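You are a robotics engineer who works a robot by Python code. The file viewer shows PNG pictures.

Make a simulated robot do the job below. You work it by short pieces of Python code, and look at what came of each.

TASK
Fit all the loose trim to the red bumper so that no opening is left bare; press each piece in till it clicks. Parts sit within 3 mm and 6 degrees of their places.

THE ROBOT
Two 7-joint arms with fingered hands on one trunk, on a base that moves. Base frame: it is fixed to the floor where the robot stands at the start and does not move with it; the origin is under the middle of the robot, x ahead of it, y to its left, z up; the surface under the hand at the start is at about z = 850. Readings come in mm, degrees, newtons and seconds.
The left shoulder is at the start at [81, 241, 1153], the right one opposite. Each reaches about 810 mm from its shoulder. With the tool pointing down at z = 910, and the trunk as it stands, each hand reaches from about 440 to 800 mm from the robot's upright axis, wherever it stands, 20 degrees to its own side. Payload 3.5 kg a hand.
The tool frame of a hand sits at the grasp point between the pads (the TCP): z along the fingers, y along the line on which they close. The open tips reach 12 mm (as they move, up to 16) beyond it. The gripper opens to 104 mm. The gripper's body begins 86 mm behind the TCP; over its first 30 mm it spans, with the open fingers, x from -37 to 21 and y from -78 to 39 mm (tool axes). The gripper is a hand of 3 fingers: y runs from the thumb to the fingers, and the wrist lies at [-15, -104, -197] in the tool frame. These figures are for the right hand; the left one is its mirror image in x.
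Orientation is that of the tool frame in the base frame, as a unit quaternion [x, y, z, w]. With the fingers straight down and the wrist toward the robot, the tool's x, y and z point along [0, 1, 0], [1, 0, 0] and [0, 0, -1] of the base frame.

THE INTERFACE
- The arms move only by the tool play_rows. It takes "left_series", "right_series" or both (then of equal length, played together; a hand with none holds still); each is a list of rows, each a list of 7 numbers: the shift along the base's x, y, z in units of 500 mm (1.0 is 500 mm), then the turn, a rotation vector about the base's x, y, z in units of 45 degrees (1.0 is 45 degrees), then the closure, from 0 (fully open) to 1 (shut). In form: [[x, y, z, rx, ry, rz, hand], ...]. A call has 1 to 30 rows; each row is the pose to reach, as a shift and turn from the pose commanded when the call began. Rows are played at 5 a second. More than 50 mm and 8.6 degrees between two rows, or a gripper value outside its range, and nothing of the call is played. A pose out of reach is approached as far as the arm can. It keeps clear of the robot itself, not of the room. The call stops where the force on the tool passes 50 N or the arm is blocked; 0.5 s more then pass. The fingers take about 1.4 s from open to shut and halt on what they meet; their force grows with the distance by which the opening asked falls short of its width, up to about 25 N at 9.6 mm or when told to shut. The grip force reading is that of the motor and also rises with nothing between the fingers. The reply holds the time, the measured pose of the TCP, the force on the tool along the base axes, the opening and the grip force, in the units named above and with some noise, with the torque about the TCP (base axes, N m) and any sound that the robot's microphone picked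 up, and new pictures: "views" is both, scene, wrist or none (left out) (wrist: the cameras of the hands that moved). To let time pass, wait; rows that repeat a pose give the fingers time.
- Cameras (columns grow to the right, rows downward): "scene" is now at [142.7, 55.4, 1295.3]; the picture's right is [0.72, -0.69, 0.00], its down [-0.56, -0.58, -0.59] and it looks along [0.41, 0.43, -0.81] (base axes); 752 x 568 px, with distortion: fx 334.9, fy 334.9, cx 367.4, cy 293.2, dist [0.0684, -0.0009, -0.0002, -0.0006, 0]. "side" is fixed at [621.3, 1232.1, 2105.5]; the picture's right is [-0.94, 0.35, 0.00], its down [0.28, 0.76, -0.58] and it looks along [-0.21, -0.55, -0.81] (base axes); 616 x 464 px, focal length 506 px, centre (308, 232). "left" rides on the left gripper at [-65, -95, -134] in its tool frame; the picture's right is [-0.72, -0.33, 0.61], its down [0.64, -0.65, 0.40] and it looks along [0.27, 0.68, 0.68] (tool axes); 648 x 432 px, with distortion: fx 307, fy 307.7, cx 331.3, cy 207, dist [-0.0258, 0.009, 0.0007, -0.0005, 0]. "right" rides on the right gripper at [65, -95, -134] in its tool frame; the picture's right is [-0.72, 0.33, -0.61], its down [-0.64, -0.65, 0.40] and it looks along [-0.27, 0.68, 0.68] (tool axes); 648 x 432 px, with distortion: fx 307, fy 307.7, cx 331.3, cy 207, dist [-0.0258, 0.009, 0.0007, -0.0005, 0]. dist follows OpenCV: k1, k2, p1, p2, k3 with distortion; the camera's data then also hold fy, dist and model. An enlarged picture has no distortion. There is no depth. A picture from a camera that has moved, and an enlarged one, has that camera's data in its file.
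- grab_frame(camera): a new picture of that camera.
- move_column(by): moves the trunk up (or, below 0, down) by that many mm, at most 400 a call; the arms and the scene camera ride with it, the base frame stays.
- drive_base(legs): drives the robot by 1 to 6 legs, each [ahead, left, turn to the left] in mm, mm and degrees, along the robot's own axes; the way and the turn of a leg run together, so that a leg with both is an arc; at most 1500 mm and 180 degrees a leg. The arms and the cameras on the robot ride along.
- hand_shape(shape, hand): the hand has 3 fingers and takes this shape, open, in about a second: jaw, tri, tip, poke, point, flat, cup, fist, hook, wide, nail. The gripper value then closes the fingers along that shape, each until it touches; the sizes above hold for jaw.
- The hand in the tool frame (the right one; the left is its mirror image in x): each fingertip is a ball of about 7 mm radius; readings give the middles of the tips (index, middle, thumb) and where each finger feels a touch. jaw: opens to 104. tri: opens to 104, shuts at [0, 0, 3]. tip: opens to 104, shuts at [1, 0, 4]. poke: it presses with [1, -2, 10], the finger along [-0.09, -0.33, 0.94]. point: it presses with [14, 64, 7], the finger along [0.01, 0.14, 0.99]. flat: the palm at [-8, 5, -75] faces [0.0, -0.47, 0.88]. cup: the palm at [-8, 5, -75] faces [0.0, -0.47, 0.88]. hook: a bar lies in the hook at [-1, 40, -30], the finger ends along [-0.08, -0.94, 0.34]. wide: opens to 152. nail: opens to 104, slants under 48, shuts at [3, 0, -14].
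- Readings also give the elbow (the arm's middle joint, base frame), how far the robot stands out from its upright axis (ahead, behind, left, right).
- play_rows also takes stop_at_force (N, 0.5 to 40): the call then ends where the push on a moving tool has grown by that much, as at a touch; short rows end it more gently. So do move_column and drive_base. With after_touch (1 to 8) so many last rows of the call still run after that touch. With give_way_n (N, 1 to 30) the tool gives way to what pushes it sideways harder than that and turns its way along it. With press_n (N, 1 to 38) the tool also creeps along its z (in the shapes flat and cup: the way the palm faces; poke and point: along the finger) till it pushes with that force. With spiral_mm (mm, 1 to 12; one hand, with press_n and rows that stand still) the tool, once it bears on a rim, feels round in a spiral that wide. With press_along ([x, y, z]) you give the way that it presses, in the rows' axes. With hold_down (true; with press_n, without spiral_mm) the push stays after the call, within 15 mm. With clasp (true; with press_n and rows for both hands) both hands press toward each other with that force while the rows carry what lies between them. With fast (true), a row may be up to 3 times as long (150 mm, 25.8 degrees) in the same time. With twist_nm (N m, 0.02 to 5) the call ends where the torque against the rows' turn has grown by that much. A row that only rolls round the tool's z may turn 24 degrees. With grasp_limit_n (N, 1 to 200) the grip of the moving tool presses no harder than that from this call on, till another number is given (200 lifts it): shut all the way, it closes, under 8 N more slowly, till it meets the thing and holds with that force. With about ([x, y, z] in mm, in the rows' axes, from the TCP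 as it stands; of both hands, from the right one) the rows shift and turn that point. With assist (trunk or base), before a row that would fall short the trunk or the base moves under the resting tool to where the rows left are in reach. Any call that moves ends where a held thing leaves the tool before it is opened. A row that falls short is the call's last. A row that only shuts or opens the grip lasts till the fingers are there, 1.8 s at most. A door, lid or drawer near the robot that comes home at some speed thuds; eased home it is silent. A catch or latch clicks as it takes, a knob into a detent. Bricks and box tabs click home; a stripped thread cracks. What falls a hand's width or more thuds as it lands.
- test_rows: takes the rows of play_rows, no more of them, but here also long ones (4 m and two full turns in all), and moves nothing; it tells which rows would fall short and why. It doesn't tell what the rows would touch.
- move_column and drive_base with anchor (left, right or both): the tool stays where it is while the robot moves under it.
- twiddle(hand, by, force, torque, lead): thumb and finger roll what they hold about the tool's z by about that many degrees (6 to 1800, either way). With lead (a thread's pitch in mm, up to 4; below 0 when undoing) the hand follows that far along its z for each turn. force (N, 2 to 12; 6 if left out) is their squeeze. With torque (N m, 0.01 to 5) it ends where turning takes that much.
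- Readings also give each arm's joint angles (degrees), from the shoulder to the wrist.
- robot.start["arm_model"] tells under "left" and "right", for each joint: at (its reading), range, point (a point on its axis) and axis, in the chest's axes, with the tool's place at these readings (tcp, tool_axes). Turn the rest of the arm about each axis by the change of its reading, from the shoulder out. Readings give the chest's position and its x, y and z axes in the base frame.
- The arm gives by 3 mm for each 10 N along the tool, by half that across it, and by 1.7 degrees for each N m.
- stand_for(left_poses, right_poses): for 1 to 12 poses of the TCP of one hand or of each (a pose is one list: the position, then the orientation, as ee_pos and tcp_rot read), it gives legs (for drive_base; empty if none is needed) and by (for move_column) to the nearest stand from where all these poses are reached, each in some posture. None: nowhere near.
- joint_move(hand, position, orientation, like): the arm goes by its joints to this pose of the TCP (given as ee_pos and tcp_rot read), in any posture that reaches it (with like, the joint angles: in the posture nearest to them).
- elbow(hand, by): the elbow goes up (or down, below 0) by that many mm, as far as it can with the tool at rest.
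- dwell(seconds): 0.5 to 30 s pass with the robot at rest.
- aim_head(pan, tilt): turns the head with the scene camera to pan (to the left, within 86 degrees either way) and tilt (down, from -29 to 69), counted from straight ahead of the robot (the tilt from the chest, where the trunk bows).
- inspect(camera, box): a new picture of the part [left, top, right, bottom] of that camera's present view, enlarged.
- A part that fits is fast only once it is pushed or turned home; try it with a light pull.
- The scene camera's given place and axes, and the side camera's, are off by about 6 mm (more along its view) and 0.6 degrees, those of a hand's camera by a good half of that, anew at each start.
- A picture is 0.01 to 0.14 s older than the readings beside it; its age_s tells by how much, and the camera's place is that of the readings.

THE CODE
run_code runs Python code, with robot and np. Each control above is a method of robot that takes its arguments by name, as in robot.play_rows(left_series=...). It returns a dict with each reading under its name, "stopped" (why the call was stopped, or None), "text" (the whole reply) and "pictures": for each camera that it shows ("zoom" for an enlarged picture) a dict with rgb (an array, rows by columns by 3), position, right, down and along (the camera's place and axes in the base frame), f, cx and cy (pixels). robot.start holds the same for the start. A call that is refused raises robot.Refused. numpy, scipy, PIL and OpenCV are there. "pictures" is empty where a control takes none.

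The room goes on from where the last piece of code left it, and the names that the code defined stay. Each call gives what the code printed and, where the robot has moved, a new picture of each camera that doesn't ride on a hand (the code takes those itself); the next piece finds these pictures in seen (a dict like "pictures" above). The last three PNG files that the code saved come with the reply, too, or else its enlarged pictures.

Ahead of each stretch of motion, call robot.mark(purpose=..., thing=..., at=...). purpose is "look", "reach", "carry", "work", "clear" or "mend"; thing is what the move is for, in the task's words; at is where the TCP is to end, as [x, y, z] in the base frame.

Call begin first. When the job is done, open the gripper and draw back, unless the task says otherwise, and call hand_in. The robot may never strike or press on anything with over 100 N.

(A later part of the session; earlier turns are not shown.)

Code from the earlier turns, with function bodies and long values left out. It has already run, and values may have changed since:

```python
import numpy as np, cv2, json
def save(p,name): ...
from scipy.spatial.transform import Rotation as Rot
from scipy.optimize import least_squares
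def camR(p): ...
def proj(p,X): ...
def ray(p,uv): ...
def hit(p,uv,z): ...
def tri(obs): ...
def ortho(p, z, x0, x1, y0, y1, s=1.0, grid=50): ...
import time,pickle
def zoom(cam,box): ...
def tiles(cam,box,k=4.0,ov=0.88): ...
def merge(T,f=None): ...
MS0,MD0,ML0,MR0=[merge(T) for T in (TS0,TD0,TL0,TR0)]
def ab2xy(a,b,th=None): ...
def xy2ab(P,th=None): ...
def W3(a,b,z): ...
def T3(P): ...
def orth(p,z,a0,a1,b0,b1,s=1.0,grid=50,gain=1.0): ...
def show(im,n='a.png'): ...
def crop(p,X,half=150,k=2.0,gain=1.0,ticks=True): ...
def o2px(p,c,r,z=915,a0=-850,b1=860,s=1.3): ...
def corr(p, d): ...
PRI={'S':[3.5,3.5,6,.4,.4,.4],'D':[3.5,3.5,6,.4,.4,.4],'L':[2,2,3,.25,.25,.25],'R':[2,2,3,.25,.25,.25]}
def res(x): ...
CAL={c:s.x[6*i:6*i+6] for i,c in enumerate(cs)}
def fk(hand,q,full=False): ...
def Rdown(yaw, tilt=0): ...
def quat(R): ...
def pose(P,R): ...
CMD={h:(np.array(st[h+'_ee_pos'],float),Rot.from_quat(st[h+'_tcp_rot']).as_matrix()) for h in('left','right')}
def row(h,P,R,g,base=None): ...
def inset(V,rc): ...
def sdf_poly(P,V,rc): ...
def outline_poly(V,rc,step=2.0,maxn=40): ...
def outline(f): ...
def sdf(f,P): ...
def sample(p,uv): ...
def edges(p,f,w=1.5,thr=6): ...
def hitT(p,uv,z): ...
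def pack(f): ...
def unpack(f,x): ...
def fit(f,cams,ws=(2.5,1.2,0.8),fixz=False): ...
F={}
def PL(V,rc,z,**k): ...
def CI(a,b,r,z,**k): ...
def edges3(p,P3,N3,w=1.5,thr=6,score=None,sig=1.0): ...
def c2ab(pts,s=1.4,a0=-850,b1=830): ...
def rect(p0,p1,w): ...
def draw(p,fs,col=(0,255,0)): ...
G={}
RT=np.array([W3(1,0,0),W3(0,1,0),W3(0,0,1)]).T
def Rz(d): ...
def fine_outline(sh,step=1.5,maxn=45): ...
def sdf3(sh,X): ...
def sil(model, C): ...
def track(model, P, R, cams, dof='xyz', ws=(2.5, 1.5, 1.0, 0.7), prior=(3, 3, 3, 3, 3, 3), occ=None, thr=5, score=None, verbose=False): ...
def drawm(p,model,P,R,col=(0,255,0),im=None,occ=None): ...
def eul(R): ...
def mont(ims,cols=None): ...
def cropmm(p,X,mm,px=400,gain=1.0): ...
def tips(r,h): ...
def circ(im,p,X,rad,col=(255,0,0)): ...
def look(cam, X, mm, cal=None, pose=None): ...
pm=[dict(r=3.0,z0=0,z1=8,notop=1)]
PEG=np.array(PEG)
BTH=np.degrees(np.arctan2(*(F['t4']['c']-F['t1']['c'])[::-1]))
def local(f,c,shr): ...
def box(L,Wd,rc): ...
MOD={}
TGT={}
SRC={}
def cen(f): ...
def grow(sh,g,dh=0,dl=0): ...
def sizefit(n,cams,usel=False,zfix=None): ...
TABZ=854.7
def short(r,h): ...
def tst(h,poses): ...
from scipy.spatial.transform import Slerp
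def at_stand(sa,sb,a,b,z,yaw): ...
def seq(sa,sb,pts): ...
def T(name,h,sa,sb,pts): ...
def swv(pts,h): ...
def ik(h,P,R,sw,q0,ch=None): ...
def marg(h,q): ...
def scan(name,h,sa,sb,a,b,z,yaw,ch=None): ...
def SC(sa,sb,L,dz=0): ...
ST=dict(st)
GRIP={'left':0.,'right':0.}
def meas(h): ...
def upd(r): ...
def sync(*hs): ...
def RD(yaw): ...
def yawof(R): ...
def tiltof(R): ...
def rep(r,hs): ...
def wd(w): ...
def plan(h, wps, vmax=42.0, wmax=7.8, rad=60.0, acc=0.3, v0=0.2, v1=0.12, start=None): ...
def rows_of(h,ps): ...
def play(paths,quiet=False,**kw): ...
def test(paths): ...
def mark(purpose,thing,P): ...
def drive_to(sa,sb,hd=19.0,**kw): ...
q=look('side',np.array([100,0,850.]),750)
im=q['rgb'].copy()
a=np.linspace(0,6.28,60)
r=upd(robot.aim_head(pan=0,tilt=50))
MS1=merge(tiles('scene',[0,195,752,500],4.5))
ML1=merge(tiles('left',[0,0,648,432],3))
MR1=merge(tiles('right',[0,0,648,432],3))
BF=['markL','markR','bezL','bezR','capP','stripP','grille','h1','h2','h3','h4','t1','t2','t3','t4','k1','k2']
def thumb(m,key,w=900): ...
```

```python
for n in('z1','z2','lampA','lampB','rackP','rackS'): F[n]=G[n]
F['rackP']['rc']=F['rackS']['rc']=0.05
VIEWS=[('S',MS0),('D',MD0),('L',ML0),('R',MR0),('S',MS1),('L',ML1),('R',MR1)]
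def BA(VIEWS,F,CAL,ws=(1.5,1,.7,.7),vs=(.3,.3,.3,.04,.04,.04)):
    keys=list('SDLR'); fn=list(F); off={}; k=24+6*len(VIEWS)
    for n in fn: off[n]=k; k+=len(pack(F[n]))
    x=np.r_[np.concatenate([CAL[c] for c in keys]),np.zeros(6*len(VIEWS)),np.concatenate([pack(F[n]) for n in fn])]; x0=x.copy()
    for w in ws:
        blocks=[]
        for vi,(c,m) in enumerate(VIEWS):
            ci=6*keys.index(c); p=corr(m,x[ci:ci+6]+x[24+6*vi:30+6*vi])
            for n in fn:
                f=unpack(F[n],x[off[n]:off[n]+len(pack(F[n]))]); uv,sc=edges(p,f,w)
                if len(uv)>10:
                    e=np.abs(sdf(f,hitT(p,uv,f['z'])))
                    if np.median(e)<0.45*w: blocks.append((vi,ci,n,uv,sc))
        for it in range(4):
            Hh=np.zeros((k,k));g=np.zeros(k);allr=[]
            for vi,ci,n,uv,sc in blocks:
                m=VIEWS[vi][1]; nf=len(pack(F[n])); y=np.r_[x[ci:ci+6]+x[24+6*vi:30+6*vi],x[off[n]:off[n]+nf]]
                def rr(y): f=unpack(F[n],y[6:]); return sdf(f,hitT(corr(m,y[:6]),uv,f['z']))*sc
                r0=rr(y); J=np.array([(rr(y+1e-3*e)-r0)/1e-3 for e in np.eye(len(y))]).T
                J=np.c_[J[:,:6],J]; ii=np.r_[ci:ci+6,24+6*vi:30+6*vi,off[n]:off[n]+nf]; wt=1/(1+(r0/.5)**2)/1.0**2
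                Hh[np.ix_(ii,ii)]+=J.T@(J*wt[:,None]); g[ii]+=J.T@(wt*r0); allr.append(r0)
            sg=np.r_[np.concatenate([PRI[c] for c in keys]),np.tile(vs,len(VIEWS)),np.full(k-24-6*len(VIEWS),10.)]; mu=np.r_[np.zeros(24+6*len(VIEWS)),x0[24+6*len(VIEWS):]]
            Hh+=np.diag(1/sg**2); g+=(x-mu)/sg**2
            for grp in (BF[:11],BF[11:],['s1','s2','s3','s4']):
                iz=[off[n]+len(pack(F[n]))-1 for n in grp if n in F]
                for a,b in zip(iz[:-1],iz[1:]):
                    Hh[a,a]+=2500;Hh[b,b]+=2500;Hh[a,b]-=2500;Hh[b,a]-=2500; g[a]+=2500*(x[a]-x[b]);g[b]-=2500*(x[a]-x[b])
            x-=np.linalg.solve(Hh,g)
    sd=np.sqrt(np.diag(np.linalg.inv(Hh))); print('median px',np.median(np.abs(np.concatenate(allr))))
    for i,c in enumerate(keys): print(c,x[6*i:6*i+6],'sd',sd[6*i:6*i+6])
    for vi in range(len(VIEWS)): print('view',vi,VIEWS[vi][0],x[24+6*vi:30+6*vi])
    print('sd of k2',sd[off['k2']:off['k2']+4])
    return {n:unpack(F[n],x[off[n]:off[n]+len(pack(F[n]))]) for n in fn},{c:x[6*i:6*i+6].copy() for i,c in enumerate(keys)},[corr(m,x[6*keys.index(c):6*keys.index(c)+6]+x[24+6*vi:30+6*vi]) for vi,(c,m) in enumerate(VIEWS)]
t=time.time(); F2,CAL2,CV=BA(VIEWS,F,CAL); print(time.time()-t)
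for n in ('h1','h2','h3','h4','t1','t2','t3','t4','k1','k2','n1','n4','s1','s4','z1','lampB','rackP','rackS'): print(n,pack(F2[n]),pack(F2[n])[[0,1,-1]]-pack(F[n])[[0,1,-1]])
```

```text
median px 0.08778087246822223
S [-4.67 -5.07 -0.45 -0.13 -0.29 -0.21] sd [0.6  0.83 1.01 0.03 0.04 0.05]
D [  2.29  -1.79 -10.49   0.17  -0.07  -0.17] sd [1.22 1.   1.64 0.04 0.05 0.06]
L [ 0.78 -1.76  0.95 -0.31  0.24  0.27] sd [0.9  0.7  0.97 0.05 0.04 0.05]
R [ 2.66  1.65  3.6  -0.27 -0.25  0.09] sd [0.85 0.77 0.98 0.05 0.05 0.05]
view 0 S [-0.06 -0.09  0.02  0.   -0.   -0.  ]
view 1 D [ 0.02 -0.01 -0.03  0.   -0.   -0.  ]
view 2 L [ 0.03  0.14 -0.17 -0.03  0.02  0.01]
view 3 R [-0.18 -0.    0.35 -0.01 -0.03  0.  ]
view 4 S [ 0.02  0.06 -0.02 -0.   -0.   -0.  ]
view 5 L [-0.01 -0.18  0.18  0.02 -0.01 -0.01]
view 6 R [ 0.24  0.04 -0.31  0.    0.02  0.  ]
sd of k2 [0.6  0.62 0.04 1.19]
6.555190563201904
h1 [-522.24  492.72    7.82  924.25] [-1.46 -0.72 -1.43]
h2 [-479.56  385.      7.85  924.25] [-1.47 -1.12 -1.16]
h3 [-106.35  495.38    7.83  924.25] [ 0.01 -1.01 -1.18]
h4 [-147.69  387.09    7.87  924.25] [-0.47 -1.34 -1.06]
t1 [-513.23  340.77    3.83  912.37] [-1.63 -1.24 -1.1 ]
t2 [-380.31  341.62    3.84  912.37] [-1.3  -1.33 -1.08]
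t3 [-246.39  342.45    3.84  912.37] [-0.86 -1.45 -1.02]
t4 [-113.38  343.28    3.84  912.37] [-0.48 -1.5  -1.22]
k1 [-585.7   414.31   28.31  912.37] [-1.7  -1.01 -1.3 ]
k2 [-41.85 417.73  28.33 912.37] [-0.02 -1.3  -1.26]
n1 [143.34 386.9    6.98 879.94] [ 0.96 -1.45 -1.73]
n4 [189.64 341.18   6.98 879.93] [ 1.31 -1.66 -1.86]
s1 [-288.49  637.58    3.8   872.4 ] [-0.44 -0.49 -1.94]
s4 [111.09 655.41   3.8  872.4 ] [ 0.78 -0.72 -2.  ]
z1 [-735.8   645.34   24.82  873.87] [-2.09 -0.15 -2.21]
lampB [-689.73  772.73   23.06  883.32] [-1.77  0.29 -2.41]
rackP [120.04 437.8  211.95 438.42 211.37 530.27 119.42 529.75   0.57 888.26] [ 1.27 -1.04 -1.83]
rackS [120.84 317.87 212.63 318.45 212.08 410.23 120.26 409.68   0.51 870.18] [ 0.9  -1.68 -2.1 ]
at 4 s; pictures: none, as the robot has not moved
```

```python
Fold=F; F=F2; CAL=CAL2
def simil(A,B):
    ma,mb=A.mean(0),B.mean(0); U,S_,Vt=np.linalg.svd((B-mb).T@(A-ma)); R=U@Vt; s=S_.sum()/((A-ma)**2).sum(); return lambda X:(np.asarray(X)-ma)@R.T*s+mb
nn=[n for n in F if 'c' in F[n]]
def refresh(Fold,F,CV):
    global BTH,FLOOR,SKIN,TABZ,PEG
    mp=simil(np.array([np.r_[Fold[n]['c'],Fold[n]['z']] for n in nn if n in F])+np.c_[np.zeros((len([n for n in nn if n in F]),3))],np.array([np.r_[F[n]['c'],F[n]['z']] for n in nn if n in F]))
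    return mp
BTH=np.degrees(np.arctan2(*(F['k2']['c']-F['k1']['c'])[::-1])); FLOOR=F['k1']['z']; SKIN=F['h1']['z']; TABZ=F['s1']['z']-19.9
A=np.array([Fold[n]['c'] for n in nn]);B=np.array([F[n]['c'] for n in nn]); mp=simil(A,B)
P2=[]
for X in PEG:
    P,R,info=track(pm,W3(*mp(X[:2]),FLOOR),RT,CV,dof='xy',ws=(1.2,.8,.6)); P2.append(T3(P))
PEG=np.array(P2); print('mid',(PEG[:5]+PEG[5:])[:,:2]/2,'span',np.linalg.norm(PEG[5:]-PEG[:5],axis=1),'turn',np.degrees(np.arctan2(PEG[5:,1]-PEG[:5,1],PEG[5:,0]-PEG[:5,0])),BTH)
for i,n in enumerate(['barA','barE','barC','barB','barD']):
    TGT[n]=(PEG[i]+PEG[5+i])/2; MOD[n]=[dict(box(np.linalg.norm(PEG[5+i]-PEG[i])+27.6,13.4,3.7),z0=0,z1=22.3,bt=2)]
for n,pk,c,sh in [('bez1','bezL',F['k1']['c'],.55),('bez2','bezR',F['k2']['c'],.55),('mk1','markR',cen(F['markR']),.65),('mk2','markL',cen(F['markL']),.65),('cap','capP',cen(F['capP']),.55),('strip','stripP',cen(F['stripP']),.55)]:
    MOD[n][0].update(local(F[pk],c,sh)); TGT[n]=np.r_[c,FLOOR]
for i in range(4): MOD['strip'][1+i]['c']=((i-1.5)*133.25,0)
TGT['lampA']=np.r_[F['k2']['c'],FLOOR-22];TGT['lampB']=np.r_[F['k1']['c'],FLOOR-22]
for n in MOD:
    P,R=SRC[n]; P=W3(*mp(T3(P)[:2]),TABZ); cs_=[CV[1],CV[5]] if n=='barE' else CV
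    P,R,info=track(MOD[n],P,R,cs_,dof='xy' if 'lamp' in n else 'xyZ',ws=(1.8,1.2,.8,.6)); SRC[n]=(P,R)
    m,_,_,tot,e,inl=sizefit(n,cs_,usel='bar' in n,zfix=TABZ)
    print(n,T3(P),eul(R)[2].round(2),info['inl'],info['err'],'size',tot,'tgt',TGT[n])
print(TABZ,FLOOR,SKIN)
# depth of the lamp socket
for k in('k1','k2'):
    f=fit(dict(F[k],z=FLOOR-22,far=True),[CV[0],CV[1],CV[4],CV[5]] if k=='k1' else [CV[0],CV[1],CV[4]],ws=(3,2,1)); print(k,pack(f),f['err'])
```

```text
mid [[-313.64  388.05]
 [-313.97  413.17]
 [-313.96  438.02]
 [-314.08  463.  ]
 [-314.3   488.02]] span [187.92 210.28 231.9  253.86 275.9 ] turn [0.37 0.31 0.38 0.39 0.36] 0.3606268089833299
bez1 [-735.9   645.37  852.5 ] 42.82 1385 0.22 size [ 0.09 -0.15  0.06] tgt [-585.7   414.31  912.37]
bez2 [-574.84  664.    852.5 ] 149.01 1766 0.21 size [ 0.05 -0.23  0.09] tgt [-41.85 417.73 912.37]
mk1 [151.18 565.48 852.5 ] 14.41 651 0.24 size [-0.1  0.4  0. ] tgt [-30.4  495.85 912.37]
mk2 [206.1  695.44 852.5 ] -91.73 833 0.11 size [-0.05  0.04 -0.  ] tgt [-598.2   492.26  912.37]
cap [-207.59  775.22  852.5 ] -5.0 592 0.26 size [-0.05 -1.51  0.  ] tgt [-497.92  438.9   912.37]
strip [-88.72 646.51 852.5 ] 2.55 1748 0.18 size [-0.21  0.32  0.5 ] tgt [-313.3   342.05  912.37]
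barA [ 82.6 790.6 852.5] -1.82 839 0.17 size [ 0.18 -0.27  0.03] tgt [-313.64  388.05  912.37]
barE [-743.78  435.81  852.5 ] 82.23 291 0.34 size [ 0.27 -4.61  0.01] tgt [-313.97  413.17  912.37]
barC [-282.61  717.16  852.5 ] 0.43 858 0.24 size [ 0.13 -0.18  0.09] tgt [-313.96  438.02  912.37]
barB [ 28.63 729.34 852.5 ] 3.01 855 0.23 size [ 0.19 -0.32  0.05] tgt [-314.08  463.    912.37]
barD [-452.29  764.6   852.5 ] 2.97 847 0.17 size [ 0.07 -0.05  0.1 ] tgt [-314.3   488.02  912.37]
lampA [-435.77  630.88  852.5 ] 0.03 1358 0.32 size [ 0.11 -0.45  0.5 ] tgt [-41.85 417.73 890.37]
lampB [-689.75  772.73  852.5 ] -0.53 1434 0.27 size [ 0.12 -0.23  0.43] tgt [-585.7   414.31  890.37]
852.5004712153722 912.3677364242933 924.2521509215788
k1 [-585.66  414.23   28.24  892.52] 0.133115843802264
k2 [-41.85 417.72  28.27 892.56] 0.09040165431362959
at 4 s; pictures: none, as the robot has not moved
```

```python
for n in MOD:
    if 'bar' in n: MOD[n]=[grow(MOD[n][0],.15,-.2)]
def src(n): P,R=SRC[n]; return T3(P),eul(R)[2]
X,th=src('barB')
ps=plan('right',[(W3(X[0],X[1]-10,965),RD(th),wd(40)),(W3(X[0],X[1],905),None,None)])
if test({'right':ps}):
    mark('reach','grille bar',ps[-1][0]); r=play({'right':ps}); print(ST['right_fingertips'],ST['chest position'])
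```

```text
test right 15 ok
t=7.0 r: abz [ 27.88 729.99 907.  ] yaw 3.18 tilt [-0.32  0.04] off [-0.75  0.66  2.  ] F [-0.34  0.86  0.7 ] w 38.9 gf 0.1 q [ 88  40 -79  71  61 -59  33] elb [ 171.  372. 1104.]
    right joints allow a turn about the tool's z of : [80.0, -50.0]
[[6.2, 26.8, 3.7], [-11.3, 26.6, 4.3], [-1.3, -27.8, 3.4]] [22.0, 261.1, 1155.4]
at 7 s; pictures: scene, side
```

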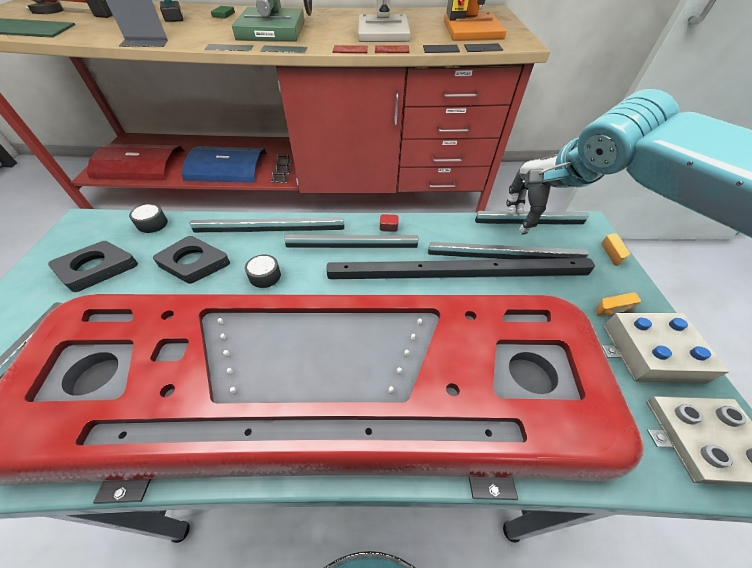

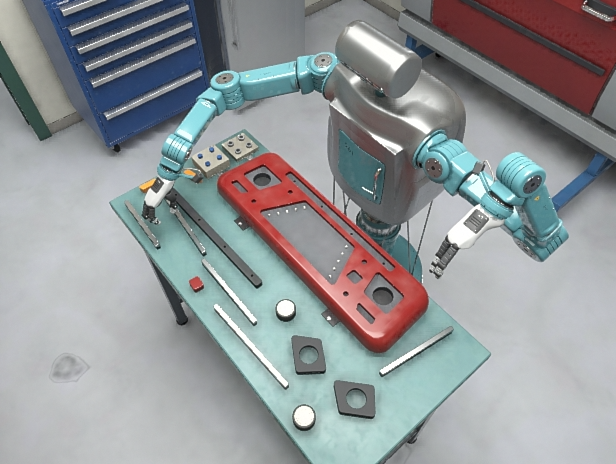

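```python
print(r['text'])
X=W3(30,700,870)
qs=[look('scene',X,260),look('side',X,330),look('right',X,260)]
ims=[]
for q in qs:
    im=q['rgb'].copy()
    for n in('barB','strip','barA','mk2'): drawm(q,MOD[n],*SRC[n],im=im)
    for T_ in tips(ST,'right'): circ(im,q,T_,7)
    ims.append(im)
show(mont(ims,2))
```

```text
clock: 7.0
left_ee_pos: [118.5, 786.9, 1200.9]
left_tcp_rot: [0.578, 0.816, 0.0, 0.0]
left_contact_force: [-0.1, 0.4, 0.5]
left_moment: [0.0, 0.01, 0.0]
left_grip_width: 103.8
left_gripper_force: 0.1
left_shape: jaw
left_fingertips: [[-5.7, 57.3, 2.9], [10.8, 59.3, 4.2], [0.9, -58.6, 2.0]]
left_joint angles: [19.8, 85.8, 52.7, 112.4, 96.6, -115.0, 21.1]
left_elbow: [-121.6, 788.1, 1154.5]
right_ee_pos: [699.3, 211.3, 907.0]
right_tcp_rot: [0.558, 0.83, -0.002, -0.002]
right_contact_force: [0.7, 0.6, 0.7]
right_moment: [-0.04, -0.03, 0.03]
right_grip_width: 38.9
right_gripper_force: 0.1
right_shape: jaw
right_fingertips: [[6.2, 26.8, 3.7], [-11.3, 26.6, 4.3], [-1.3, -27.8, 3.4]]
right_joint angles: [88.2, 39.5, -78.7, 71.3, 60.9, -58.7, 33.4]
right_elbow: [407.8, -40.7, 1104.3]
right joints allow a turn about the tool's z of: [80.0, -50.0]
trunk travel left (down, up): [-250.0, 504.0]
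robot x, y, heading: [-38.7, 238.9, 19.6]
stands out: [749.0, 240.0, 603.0, 479.0]
chest position: [22.0, 261.1, 1155.4]
chest axes: [[0.9298, 0.3251, -0.1726], [-0.33, 0.944, 0.0], [0.163, 0.057, 0.985]]
head pan, tilt: [0.0, 50.0]
at 7 s; pictures: a.png
```

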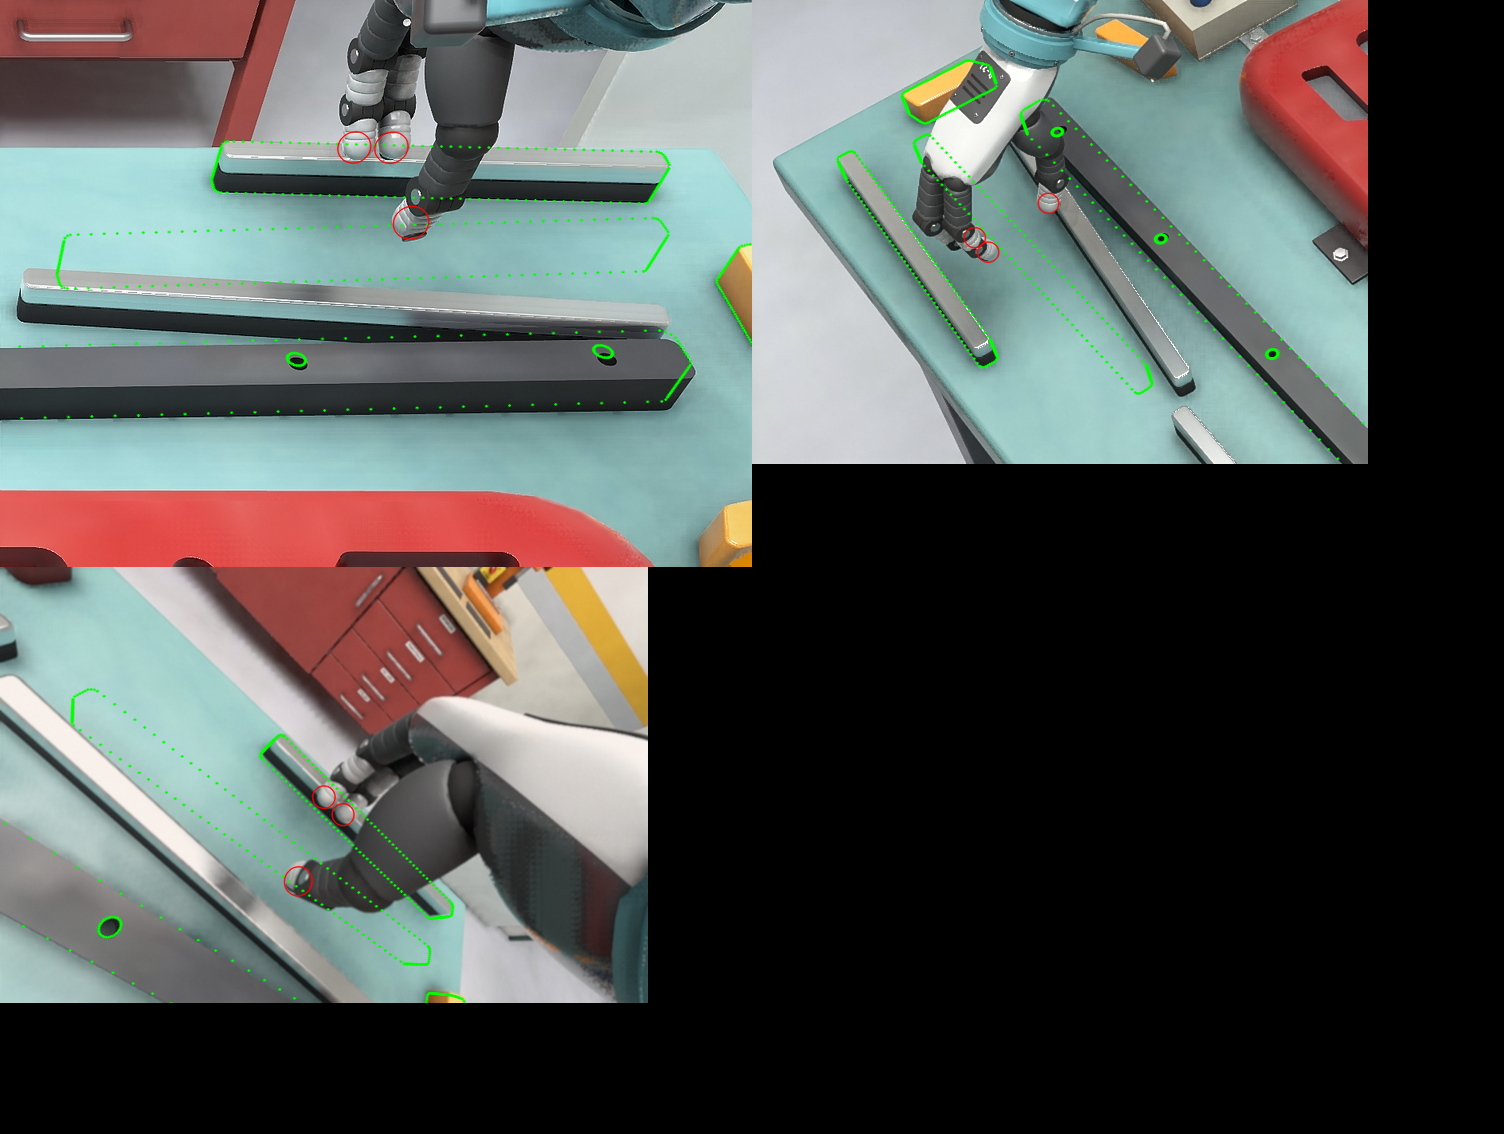

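```python
print([tuple(T3(p[0]).round().astype(int).tolist()) for p in ps])
e1=hit(qs[0],np.array([26,275.]),TABZ+22); e2=hit(qs[0],np.array([666,313.]),TABZ+22); print(T3(e1),T3(e2))
c=(e1+e2)/2; d=T3(e2)-T3(e1); th=np.degrees(np.arctan2(d[1],d[0]))
P,R,info=track(MOD['barB'],np.r_[c[:2],TABZ],RT@Rz(th),qs,dof='xyZ',ws=(3,2,1.2,.8)); print(T3(P),eul(R),info); SRC['barB']=(P,R)
P,R,info=track(MOD['strip'],*SRC['strip'],qs,dof='xyZ',ws=(4,2.5,1.2,.8)); print(T3(P),eul(R),info); SRC['strip']=(P,R)
P,R,info=track(MOD['barA'],*SRC['barA'],qs,dof='xyZ',ws=(2.5,1.2,.8)); print(T3(P),eul(R),info)
ims=[]
for q in qs:
    im=q['rgb'].copy()
    for n in('barB','strip'): drawm(q,MOD[n],*SRC[n],im=im)
    ims.append(im)
show(mont(ims[:2],2))
```

```text
[(-299, 561, 1198), (-279, 571, 1184), (-250, 585, 1163), (-218, 600, 1141), (-187, 615, 1118), (-156, 630, 1096), (-124, 646, 1074), (-93, 661, 1051), (-61, 676, 1029), (-30, 691, 1006), (1, 706, 983), (20, 718, 956), (27, 724, 932), (29, 728, 914), (29, 729, 905)]
[-132.65  699.52  874.5 ] [145.73 677.07 874.5 ]
[  6.64 688.98 852.5 ] [ 0.   0.  -4.9] {'n': [112, 129, 59], 'inl': 248, 'err': 0.28, 'moved': array([ 0.1 ,  0.69,  0.  ,  0.  ,  0.  , -0.29])}
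[-88.81 644.94 852.5 ] [0.   0.   1.64] {'n': [168, 186, 26], 'inl': 359, 'err': 0.22, 'moved': array([-0.09, -1.58,  0.  ,  0.  ,  0.  , -0.91])}
[ 82.6  790.85 852.5 ] [ 0.    0.   -1.78] {'n': [148, 161, 101], 'inl': 404, 'err': 0.19, 'moved': array([0.01, 0.25, 0.  , 0.  , 0.  , 0.05])}
at 7 s; pictures: a.png
```

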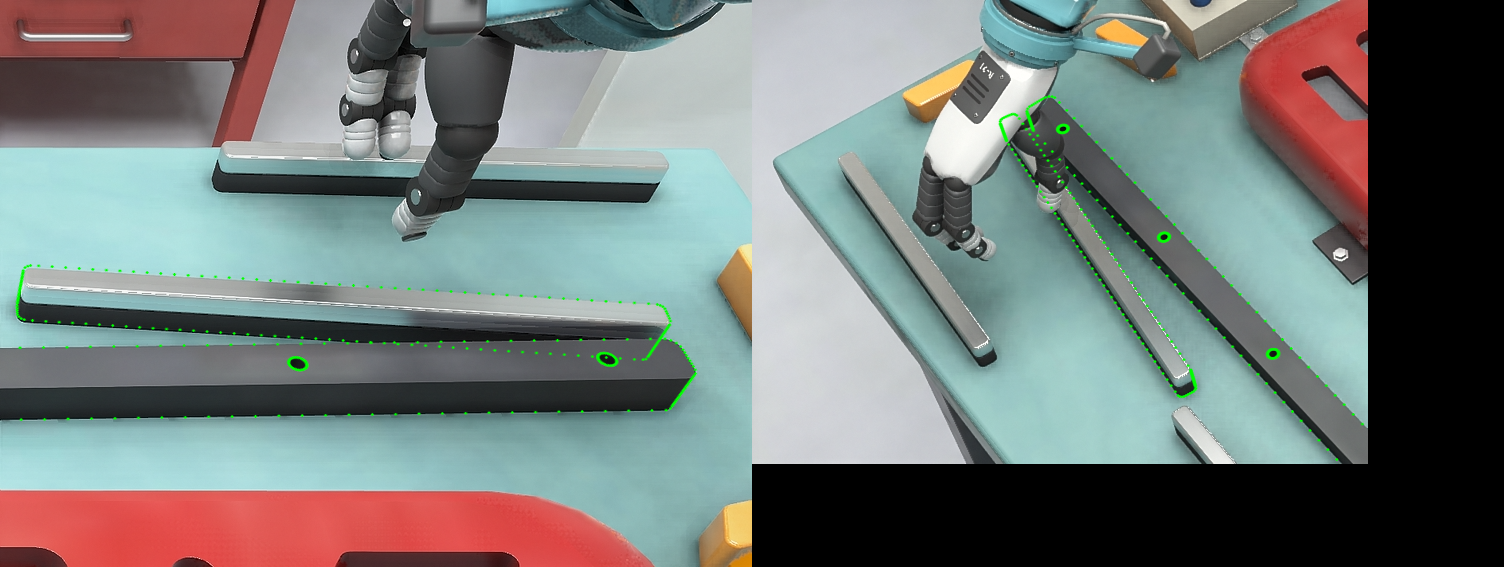

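```python
def go(h,wps,tst_=True,pk={},**kw):
    sync(h); ps=plan(h,wps,**pk)
    if tst_:
        r=robot.test_rows(**{h+'_series':rows_of(h,ps[:30])})
        if short(r,h)!='ok': print('NOT PLAYED',short(r,h)); return None
    return play({h:ps},**kw)
def grip(h,g,**kw):
    r=upd(robot.play_rows(**{h+'_series':[[0,0,0,0,0,0,float(g)]]},**kw)); GRIP[h]=g; rep(r,[h]); print('tips',ST[h+'_fingertips']); return r
X,th=src('barB')
mark('reach','grille bar',W3(X[0],X[1],875))
r=go('right',[(W3(X[0],X[1],897),RD(th),wd(23)),(W3(X[0],X[1],875.2),None,None)],pk=dict(vmax=20,rad=14,v1=.15)); print(ST['right_fingertips'],T3(tips(ST,'right')))
def views(h,X,mm,models=(),cams=None,px=460,tip=True,gain=1.0):
    qs=[look(c,X,mm) for c in (cams or ('scene','side',h))]; ims=[]
    for q in qs:
        c=cropmm(q,X,mm,px,gain); im=c['rgb']
        for m in models: drawm(c,*m,im=im)
        if tip:
            for T_ in tips(ST,h): circ(im,c,T_,7)
        ims.append(im)
    show(mont(ims)); return qs
qs=views('right',W3(X[0],X[1],875),90,[(MOD['barB'],*SRC['barB'])])
```

```text
t=9.0 r: abz [  7.12 689.97 873.6 ] yaw -5.03 tilt [ 0.32 -0.07] off [ 0.48  0.99 -1.6 ] F [1.33 0.18 0.1 ] w 21.3 gf 0.0 q [ 84  43 -82  86  48 -63  56] elb [ 180.  359. 1093.]
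    right joints allow a turn about the tool's z of : [90.0, -90.0]
[[6.0, 19.0, 3.4], [-11.2, 18.1, 3.7], [0.5, -19.4, 3.5]] [[  2.81 709.44 870.3 ]
 [ 19.87 707.04 870.01]
 [  4.93 670.71 869.99]]
at 9 s; pictures: scene, side, a.png
```

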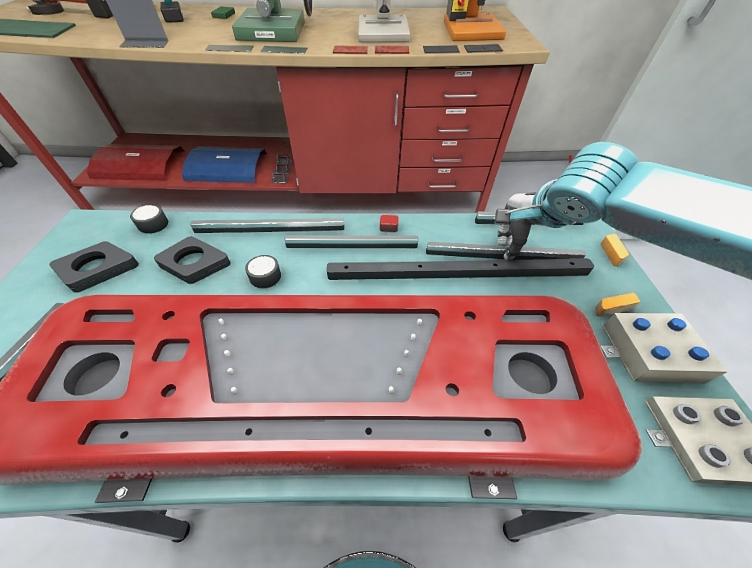

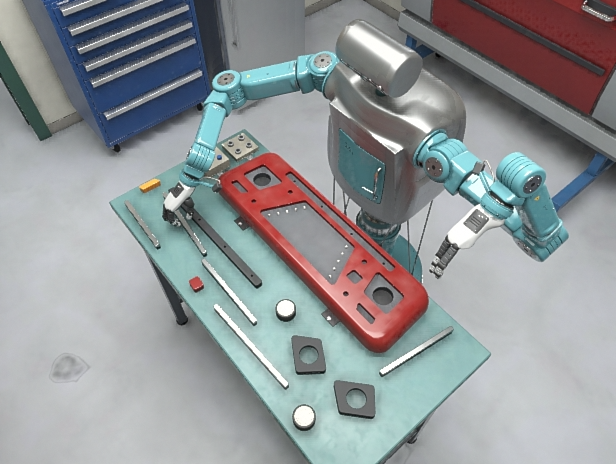

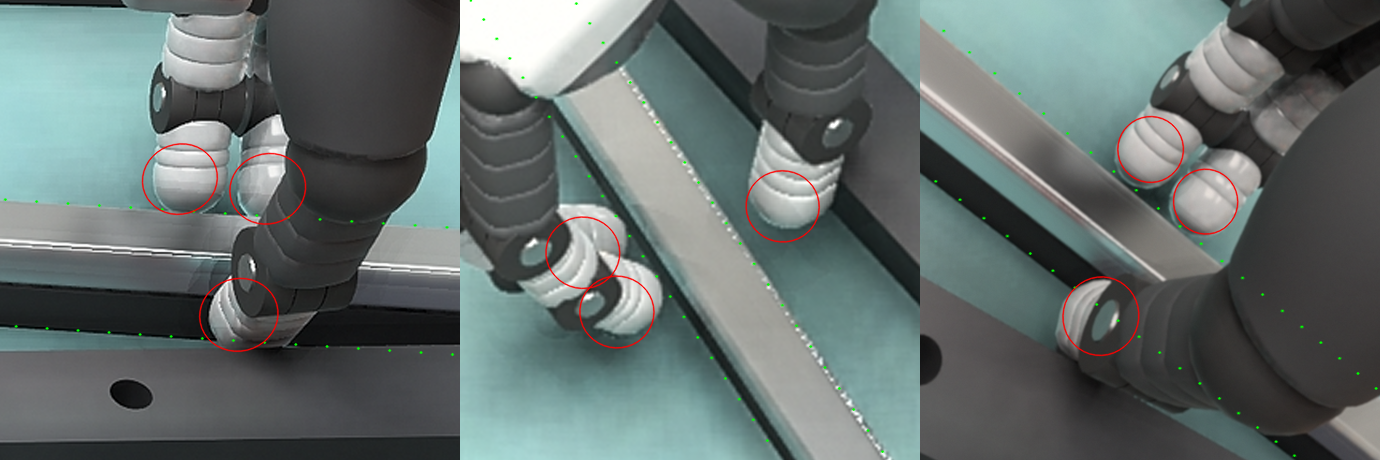

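```python
r=grip('right',1.0)
qs=views('right',W3(X[0],X[1],875),90,[(MOD['barB'],*SRC['barB'])])
def occ_hand(h):
    P,R=meas(h); tp=np.array(ST[h+'_fingertips']); sg=1 if h=='right' else -1; caps=[]
    for i in (0,1):
        a=tp[i]; b=a+[0,22,-24]; c=np.array([a[0],max(38,a[1]+8),-75.]); caps+=[(a,b,9.5),(b,c,13)]
    a=tp[2]; b=a+[-8*sg,-14,-22]; c=np.array([-8*sg,-42,-90.]); caps+=[(a,b,10.5),(b,c,17)]
    caps+=[(np.array([-5*sg,25,-90.]),np.array([-15*sg,-104,-197.]),36)]
    S_=[];Rr=[]
    for a,b,r_ in caps:
        for t in np.linspace(0,1,int(np.linalg.norm(b-a)/4)+2): S_.append(P+R@(a+(b-a)*t));Rr.append(r_)
    S_=np.array(S_);Rr=np.array(Rr)
    def occ(Q,C):
        d=C-Q; L=np.linalg.norm(d,axis=1); d=d/L[:,None]; V=S_[None]-Q[:,None]; t=(V*d[:,None]).sum(-1).clip(0,L[:,None]-40)
        return (np.linalg.norm(V-t[...,None]*d[:,None],axis=-1)<Rr).any(1)
    return occ
def ends(n,P,R,h,mm=110,cams=None):
    L=MOD[n][0]['V'][1,0]-25; out=[]
    for c in cams or ('scene','side'):
        for s_ in(-1,1): out.append(look(c,P+R@[s_*L,0,10],mm))
    return out
qe=ends('barB',*SRC['barB'],'right')
P,R,info=track(MOD['barB'],*SRC['barB'],qe+qs[:2],dof='xyzXYZ',ws=(2.5,1.5,1,.7),occ=occ_hand('right')); print(T3(P),eul(R),info)
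INH={}
def inhand(h,P,R): Pt,Rt=meas(h); return Rt.T@(P-Pt),Rt.T@R
def held(h): Pt,Rt=meas(h); p,r=INH[h]; return Pt+Rt@p,Rt@r
INH['right']=inhand('right',P,R); print(INH['right'][0])
```

```text
t=10.1 r: abz [  7.19 690.16 873.8 ] yaw -5.03 tilt [ 0.32 -0.07] off [ 0.54  1.18 -1.4 ] F [ 0.12 -0.57  0.1 ] w 8.7 gf 25.9 q [ 84  43 -82  86  48 -63  56] elb [ 180.  359. 1093.]
    left_mean force : [-0.03, -0.09, -0.01]
    right_mean force : [-0.04, 0.08, 0.5]
    right_touch : [[6.7, 5.0, 3.7], [-10.1, 6.0, 3.7], [-0.6, -7.9, 3.3]]
    right joints allow a turn about the tool's z of : [90.0, -90.0]
tips [[5.9, 10.3, 3.6], [-11.3, 10.4, 4.5], [-0.2, -13.5, 3.5]]
[  3.19 686.93 852.64] [-0.46 -0.13 -5.92] {'n': [81, 35, 90, 28, 50, 85], 'inl': 362, 'err': 0.13, 'moved': array([-3.45, -2.05,  0.14, -0.47, -0.09, -1.02])}
[ 3.71 -3.68 21.14]
at 10 s; pictures: scene, side, a.png
```

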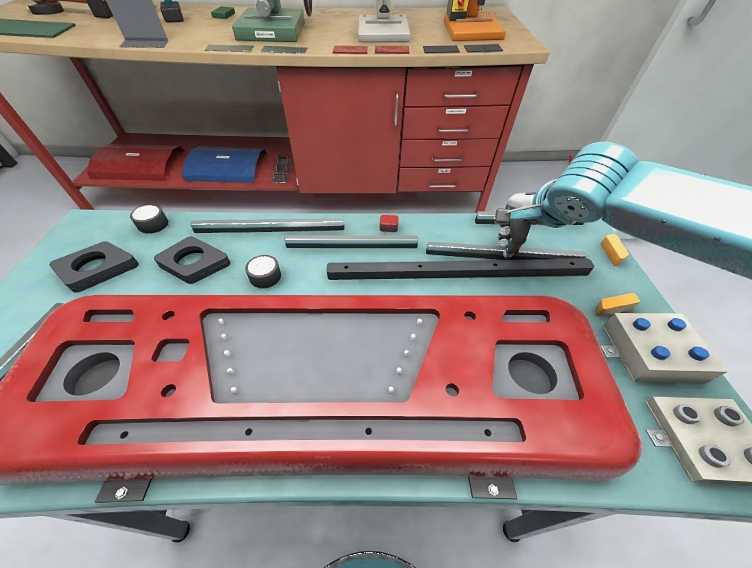

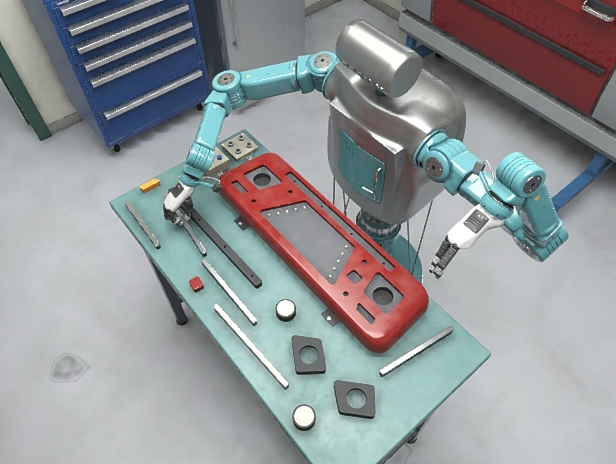

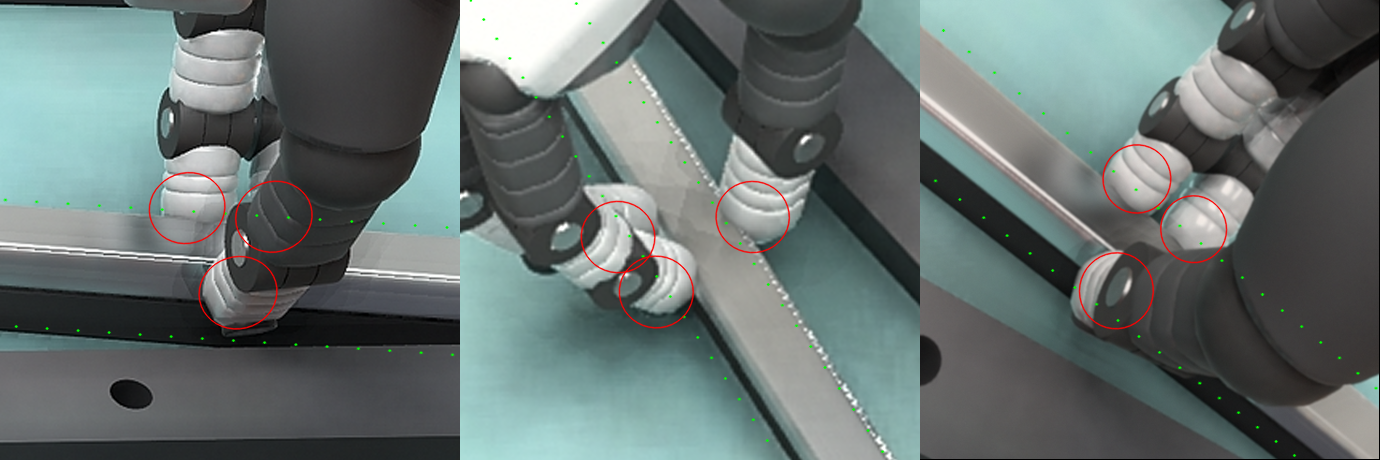

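```python
def tool_for(h,P,R):
    p,r=INH[h]; Rt=R@r.T; return P-Rt@p,Rt
def tgt(n,z,flip=0): return W3(TGT[n][0],TGT[n][1],z),RT@Rz(BTH+flip)
def locate(qs,feats=None,occ=None,ws=(1.5,1.0,.7),pri=(.6,.6,.6,.08,.08,.08),verbose=True):
    feats=feats or BF; x=np.zeros(6)
    for w in ws:
        O=[]
        for q in qs:
            p=corr(q,x)
            for n in feats:
                f=F[n]; c=proj(p,W3(*outline(f)[0].T,f['z']))
                if not ((c>0)&(c<[p['rgb'].shape[1],p['rgb'].shape[0]])).all(1).any(): continue
                uv,sc=edges(p,f,w)
                if len(uv) and occ is not None:
                    ab=hitT(p,uv,f['z']); k=~occ(W3(ab[:,0],ab[:,1],f['z']),p['position']); uv,sc=uv[k],sc[k]
                if len(uv)>4: O.append((q,f,uv,sc))
        if not O: break
        def r(x): return np.concatenate([sdf(f,hitT(corr(q,x),uv,f['z']))*sc/np.sqrt(1+(.15*sc)**2) for q,f,uv,sc in O]+[x/pri])
        s=least_squares(r,x,loss='cauchy',f_scale=.5); x=s.x
    if O and verbose: print('  locate',qs[0].get('key'),x,'n',len(s.fun),'inl',int((np.abs(s.fun)<.6).sum()))
    return [corr(q,x) for q in qs]
h='right'; P0,R0=meas(h); Ph,Rh=tool_for(h,*tgt('barB',931))
mark('carry','grille bar',Ph)
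r=go(h,[(P0+[0,0,105],R0),(Ph+[0,0,30],Rh),(Ph,Rh)],pk=dict(rad=[55,25],vmax=38))
def measure(h,n,qs_by_cam,dof='xyzXYZ',ws=(2.5,1.5,1,.7),feats=None,prior=(3,3,3,2,2,2),start=None):
    oc=occ_hand(h); Q=[]
    for qs in qs_by_cam: Q+=locate(qs,feats,oc) if qs[0]['key']!='D' else [dict(q,**{k:CV[1][k] for k in('position','right','down','along')}) for q in qs]
    P,R,info=track(MOD[n],*(start or held(h)),Q,dof=dof,ws=ws,occ=oc,prior=prior); INH[h]=inhand(h,P,R)
    print(n,T3(P),'rot',eul(R),'to target',TGT[n]-T3(P),info); return P,R,Q
def gallery(Q,n,P,R,h,Xs,mm=60,px=330,cols=None,name='a.png',extra=None):
    ims=[];oc=occ_hand(h)
    for q,X in zip(Q,Xs):
        c=cropmm(q,X,mm,px); drawm(c,MOD[n],P,R,im=c['rgb'],occ=oc)
        if extra: extra(c)
        ims.append(c['rgb'])
    show(mont(ims,cols),name)
def pegmark(c):
    for X in PEG: drawm(c,pm,W3(*X),RT,(255,0,255),im=c['rgb'])
def bar_check(h,n):
    P,R=held(h); qe=ends(n,P,R,h); L=MOD[n][0]['V'][1,0]-14; Xs=[P+R@[s_*L,0,3] for s_ in(-1,1)]
    qh=[look(h,Xs[0 if h=='right' else 1],110)]
    P,R,Q=measure(h,n,[qe[:2],qe[2:],qh]); Xs=[P+R@[s_*L,0,3] for s_ in(-1,1)]
    gallery(Q,n,P,R,h,Xs+Xs+[Xs[0 if h=='right' else 1]],cols=5,px=300,extra=pegmark); return P,R
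P,R=bar_check(h,'barB')
```

```text
t=13.8 r: abz [-308.97  465.24  952.  ] yaw 1.36 tilt [0.72 0.38] off [ 1.45 -1.24 -0.18] F [-0.25  0.19 -0.7 ] w 6.7 gf 25.2 q [103   2 -93 112  56 -98 108] elb [ -19.  428. 1165.]
    right_touch : [[6.6, 5.8, 4.3], [-11.8, 5.7, 4.0], [-0.1, -7.0, 3.4]]
    right joints allow a turn about the tool's z of : [90.0, -210.0]
  locate S [ 0.03  0.    0.09 -0.   -0.    0.01] n 141 inl 137
  locate R [-0.05 -0.22 -0.46  0.02 -0.01 -0.11] n 54 inl 49
barB [-315.13  464.03  931.13] rot [-1.23  1.78  0.11] to target [  1.04  -1.03 -18.76] {'n': [29, 68, 68, 57, 72], 'inl': 274, 'err': 0.26, 'moved': array([-2.39,  2.3 ,  0.29, -1.17,  1.49, -0.36])}
at 14 s; pictures: scene, side, a.png
```

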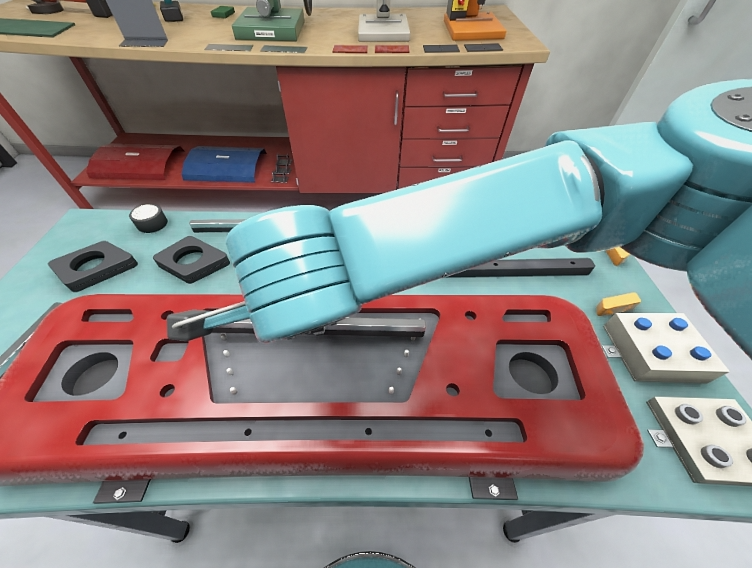

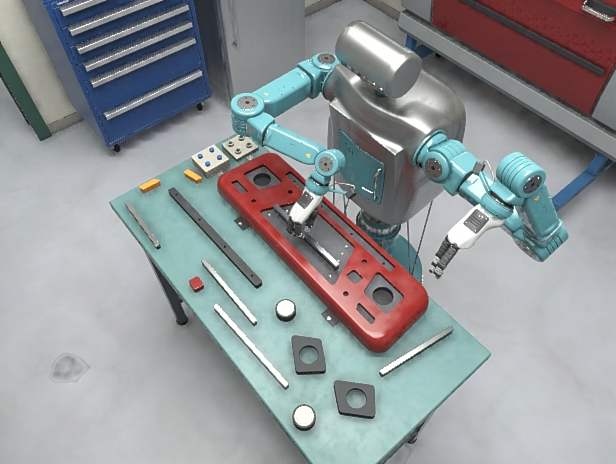

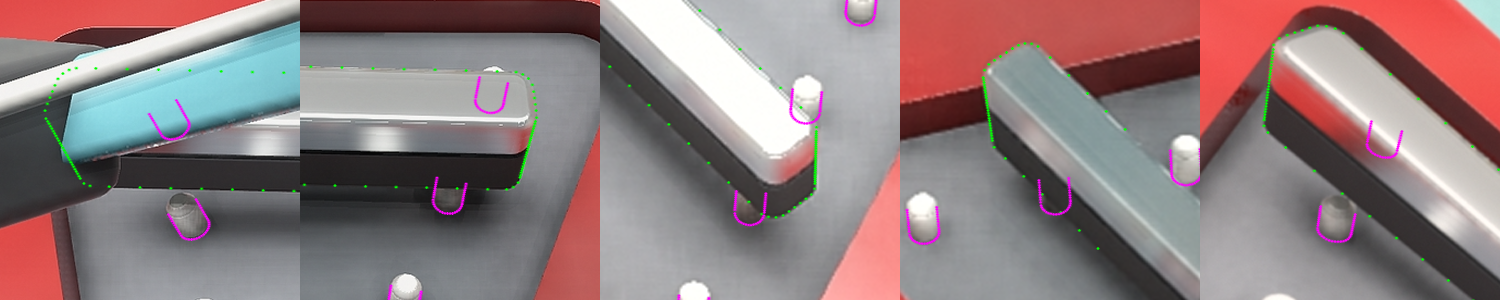

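```python
P1,R1=tool_for(h,*tgt('barB',926.5)); P2,R2=tool_for(h,*tgt('barB',FLOOR))
mark('work','grille bar',P2)
sync(h); ps=[(P1+(meas(h)[0]-P1)*.5,Slerp([0,1],Rot.from_matrix([meas(h)[1],R1]))(.6).as_matrix(),1.),(P1,R1,1.)]+[(P1+(P2-P1)*t,R1,1.) for t in np.linspace(0,1,8)[1:]]
r=play({h:ps},stop_at_force=6)
P,R=bar_check(h,'barB')
```

```text
t=15.9 r: abz [-310.42  462.56  934.1 ] yaw 1.49 tilt [ 2.14 -1.56] off [-1.84 -1.21  0.66] F [-0.22  0.29  1.1 ] w 6.8 gf 25.4 q [102   0 -96 112  53 -99 109] elb [ -30.  428. 1156.]
    right_touch : [[6.5, 6.0, 4.8], [-10.8, 5.4, 3.9], [0.3, -7.4, 3.0]]
    right joints allow a turn about the tool's z of : [80.0, -210.0]
  locate S [-0.07  0.03  0.12  0.   -0.01 -0.01] n 121 inl 112
  locate R [-0.1   0.   -1.03 -0.   -0.   -0.06] n 52 inl 49
barB [-314.42  462.6   913.18] rot [ 0.68 -0.1   0.39] to target [ 0.33  0.4  -0.82] {'n': [26, 70, 80, 66, 71], 'inl': 254, 'err': 0.24, 'moved': array([1.45, 0.73, 0.18, 0.49, 0.07, 0.19])}
at 16 s; pictures: scene, side, a.png
```

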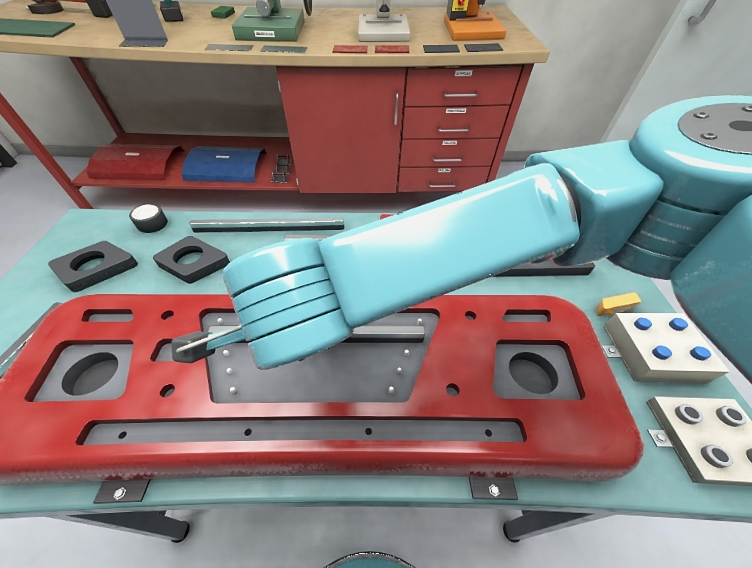

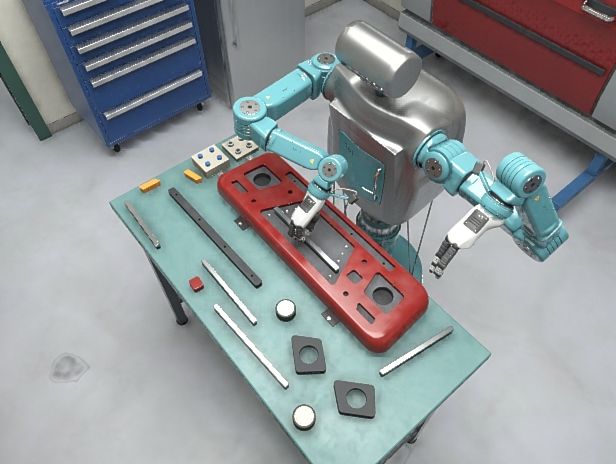

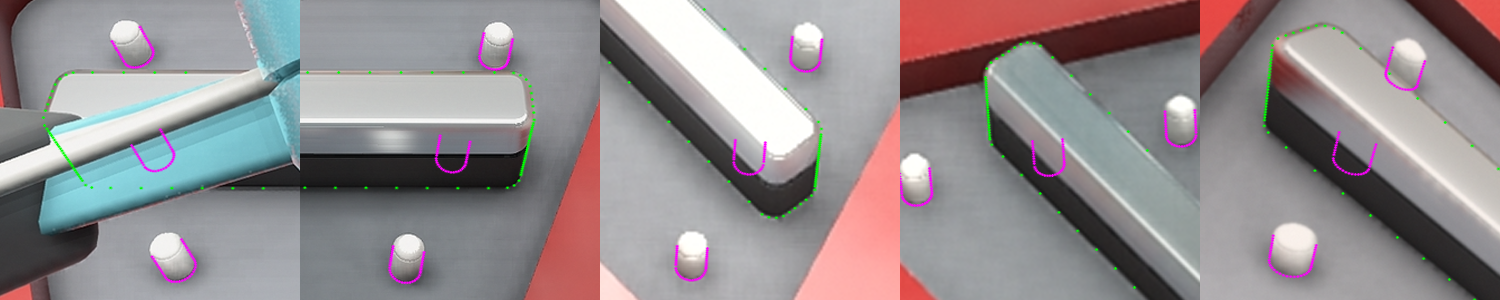

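```python
def rel(h,steps,g=None,quiet=False,**kw):
    g=GRIP[h] if g is None else g
    rows=[[float(v) for v in np.r_[RT@np.array(s_,float)/500,0,0,0,gg]] for s_,gg in zip(steps,np.broadcast_to(g,len(steps)))]
    r=upd(robot.play_rows(**{h+'_series':rows},**kw)); GRIP[h]=rows[-1][6]
    if r.get('stopped') or 'press_n' in kw: sync(h)
    else: CMD[h]=(CMD[h][0]+RT@np.array(steps[-1],float),CMD[h][1])
    if not quiet: rep(r,[h])
    return r
r=rel(h,[(0,0,-1.5),(0,0,-3),(0,0,-4.5)])
```

```text
t=16.9 r: abz [-309.58  463.76  932.6 ] yaw 1.39 tilt [ 2.19 -1.24] off [-1.   -0.02  3.66] F [0.99 1.03 8.1 ] w 7.2 gf 25.0 q [102   0 -96 112  53 -99 109] elb [ -30.  428. 1158.]
    right_touch : [[5.3, 5.6, 2.3], [-11.2, 5.5, 4.4], [-0.1, -8.2, 2.4]]
    right joints allow a turn about the tool's z of : [80.0, -210.0]
    heard : snap
at 17 s; pictures: scene, side
```

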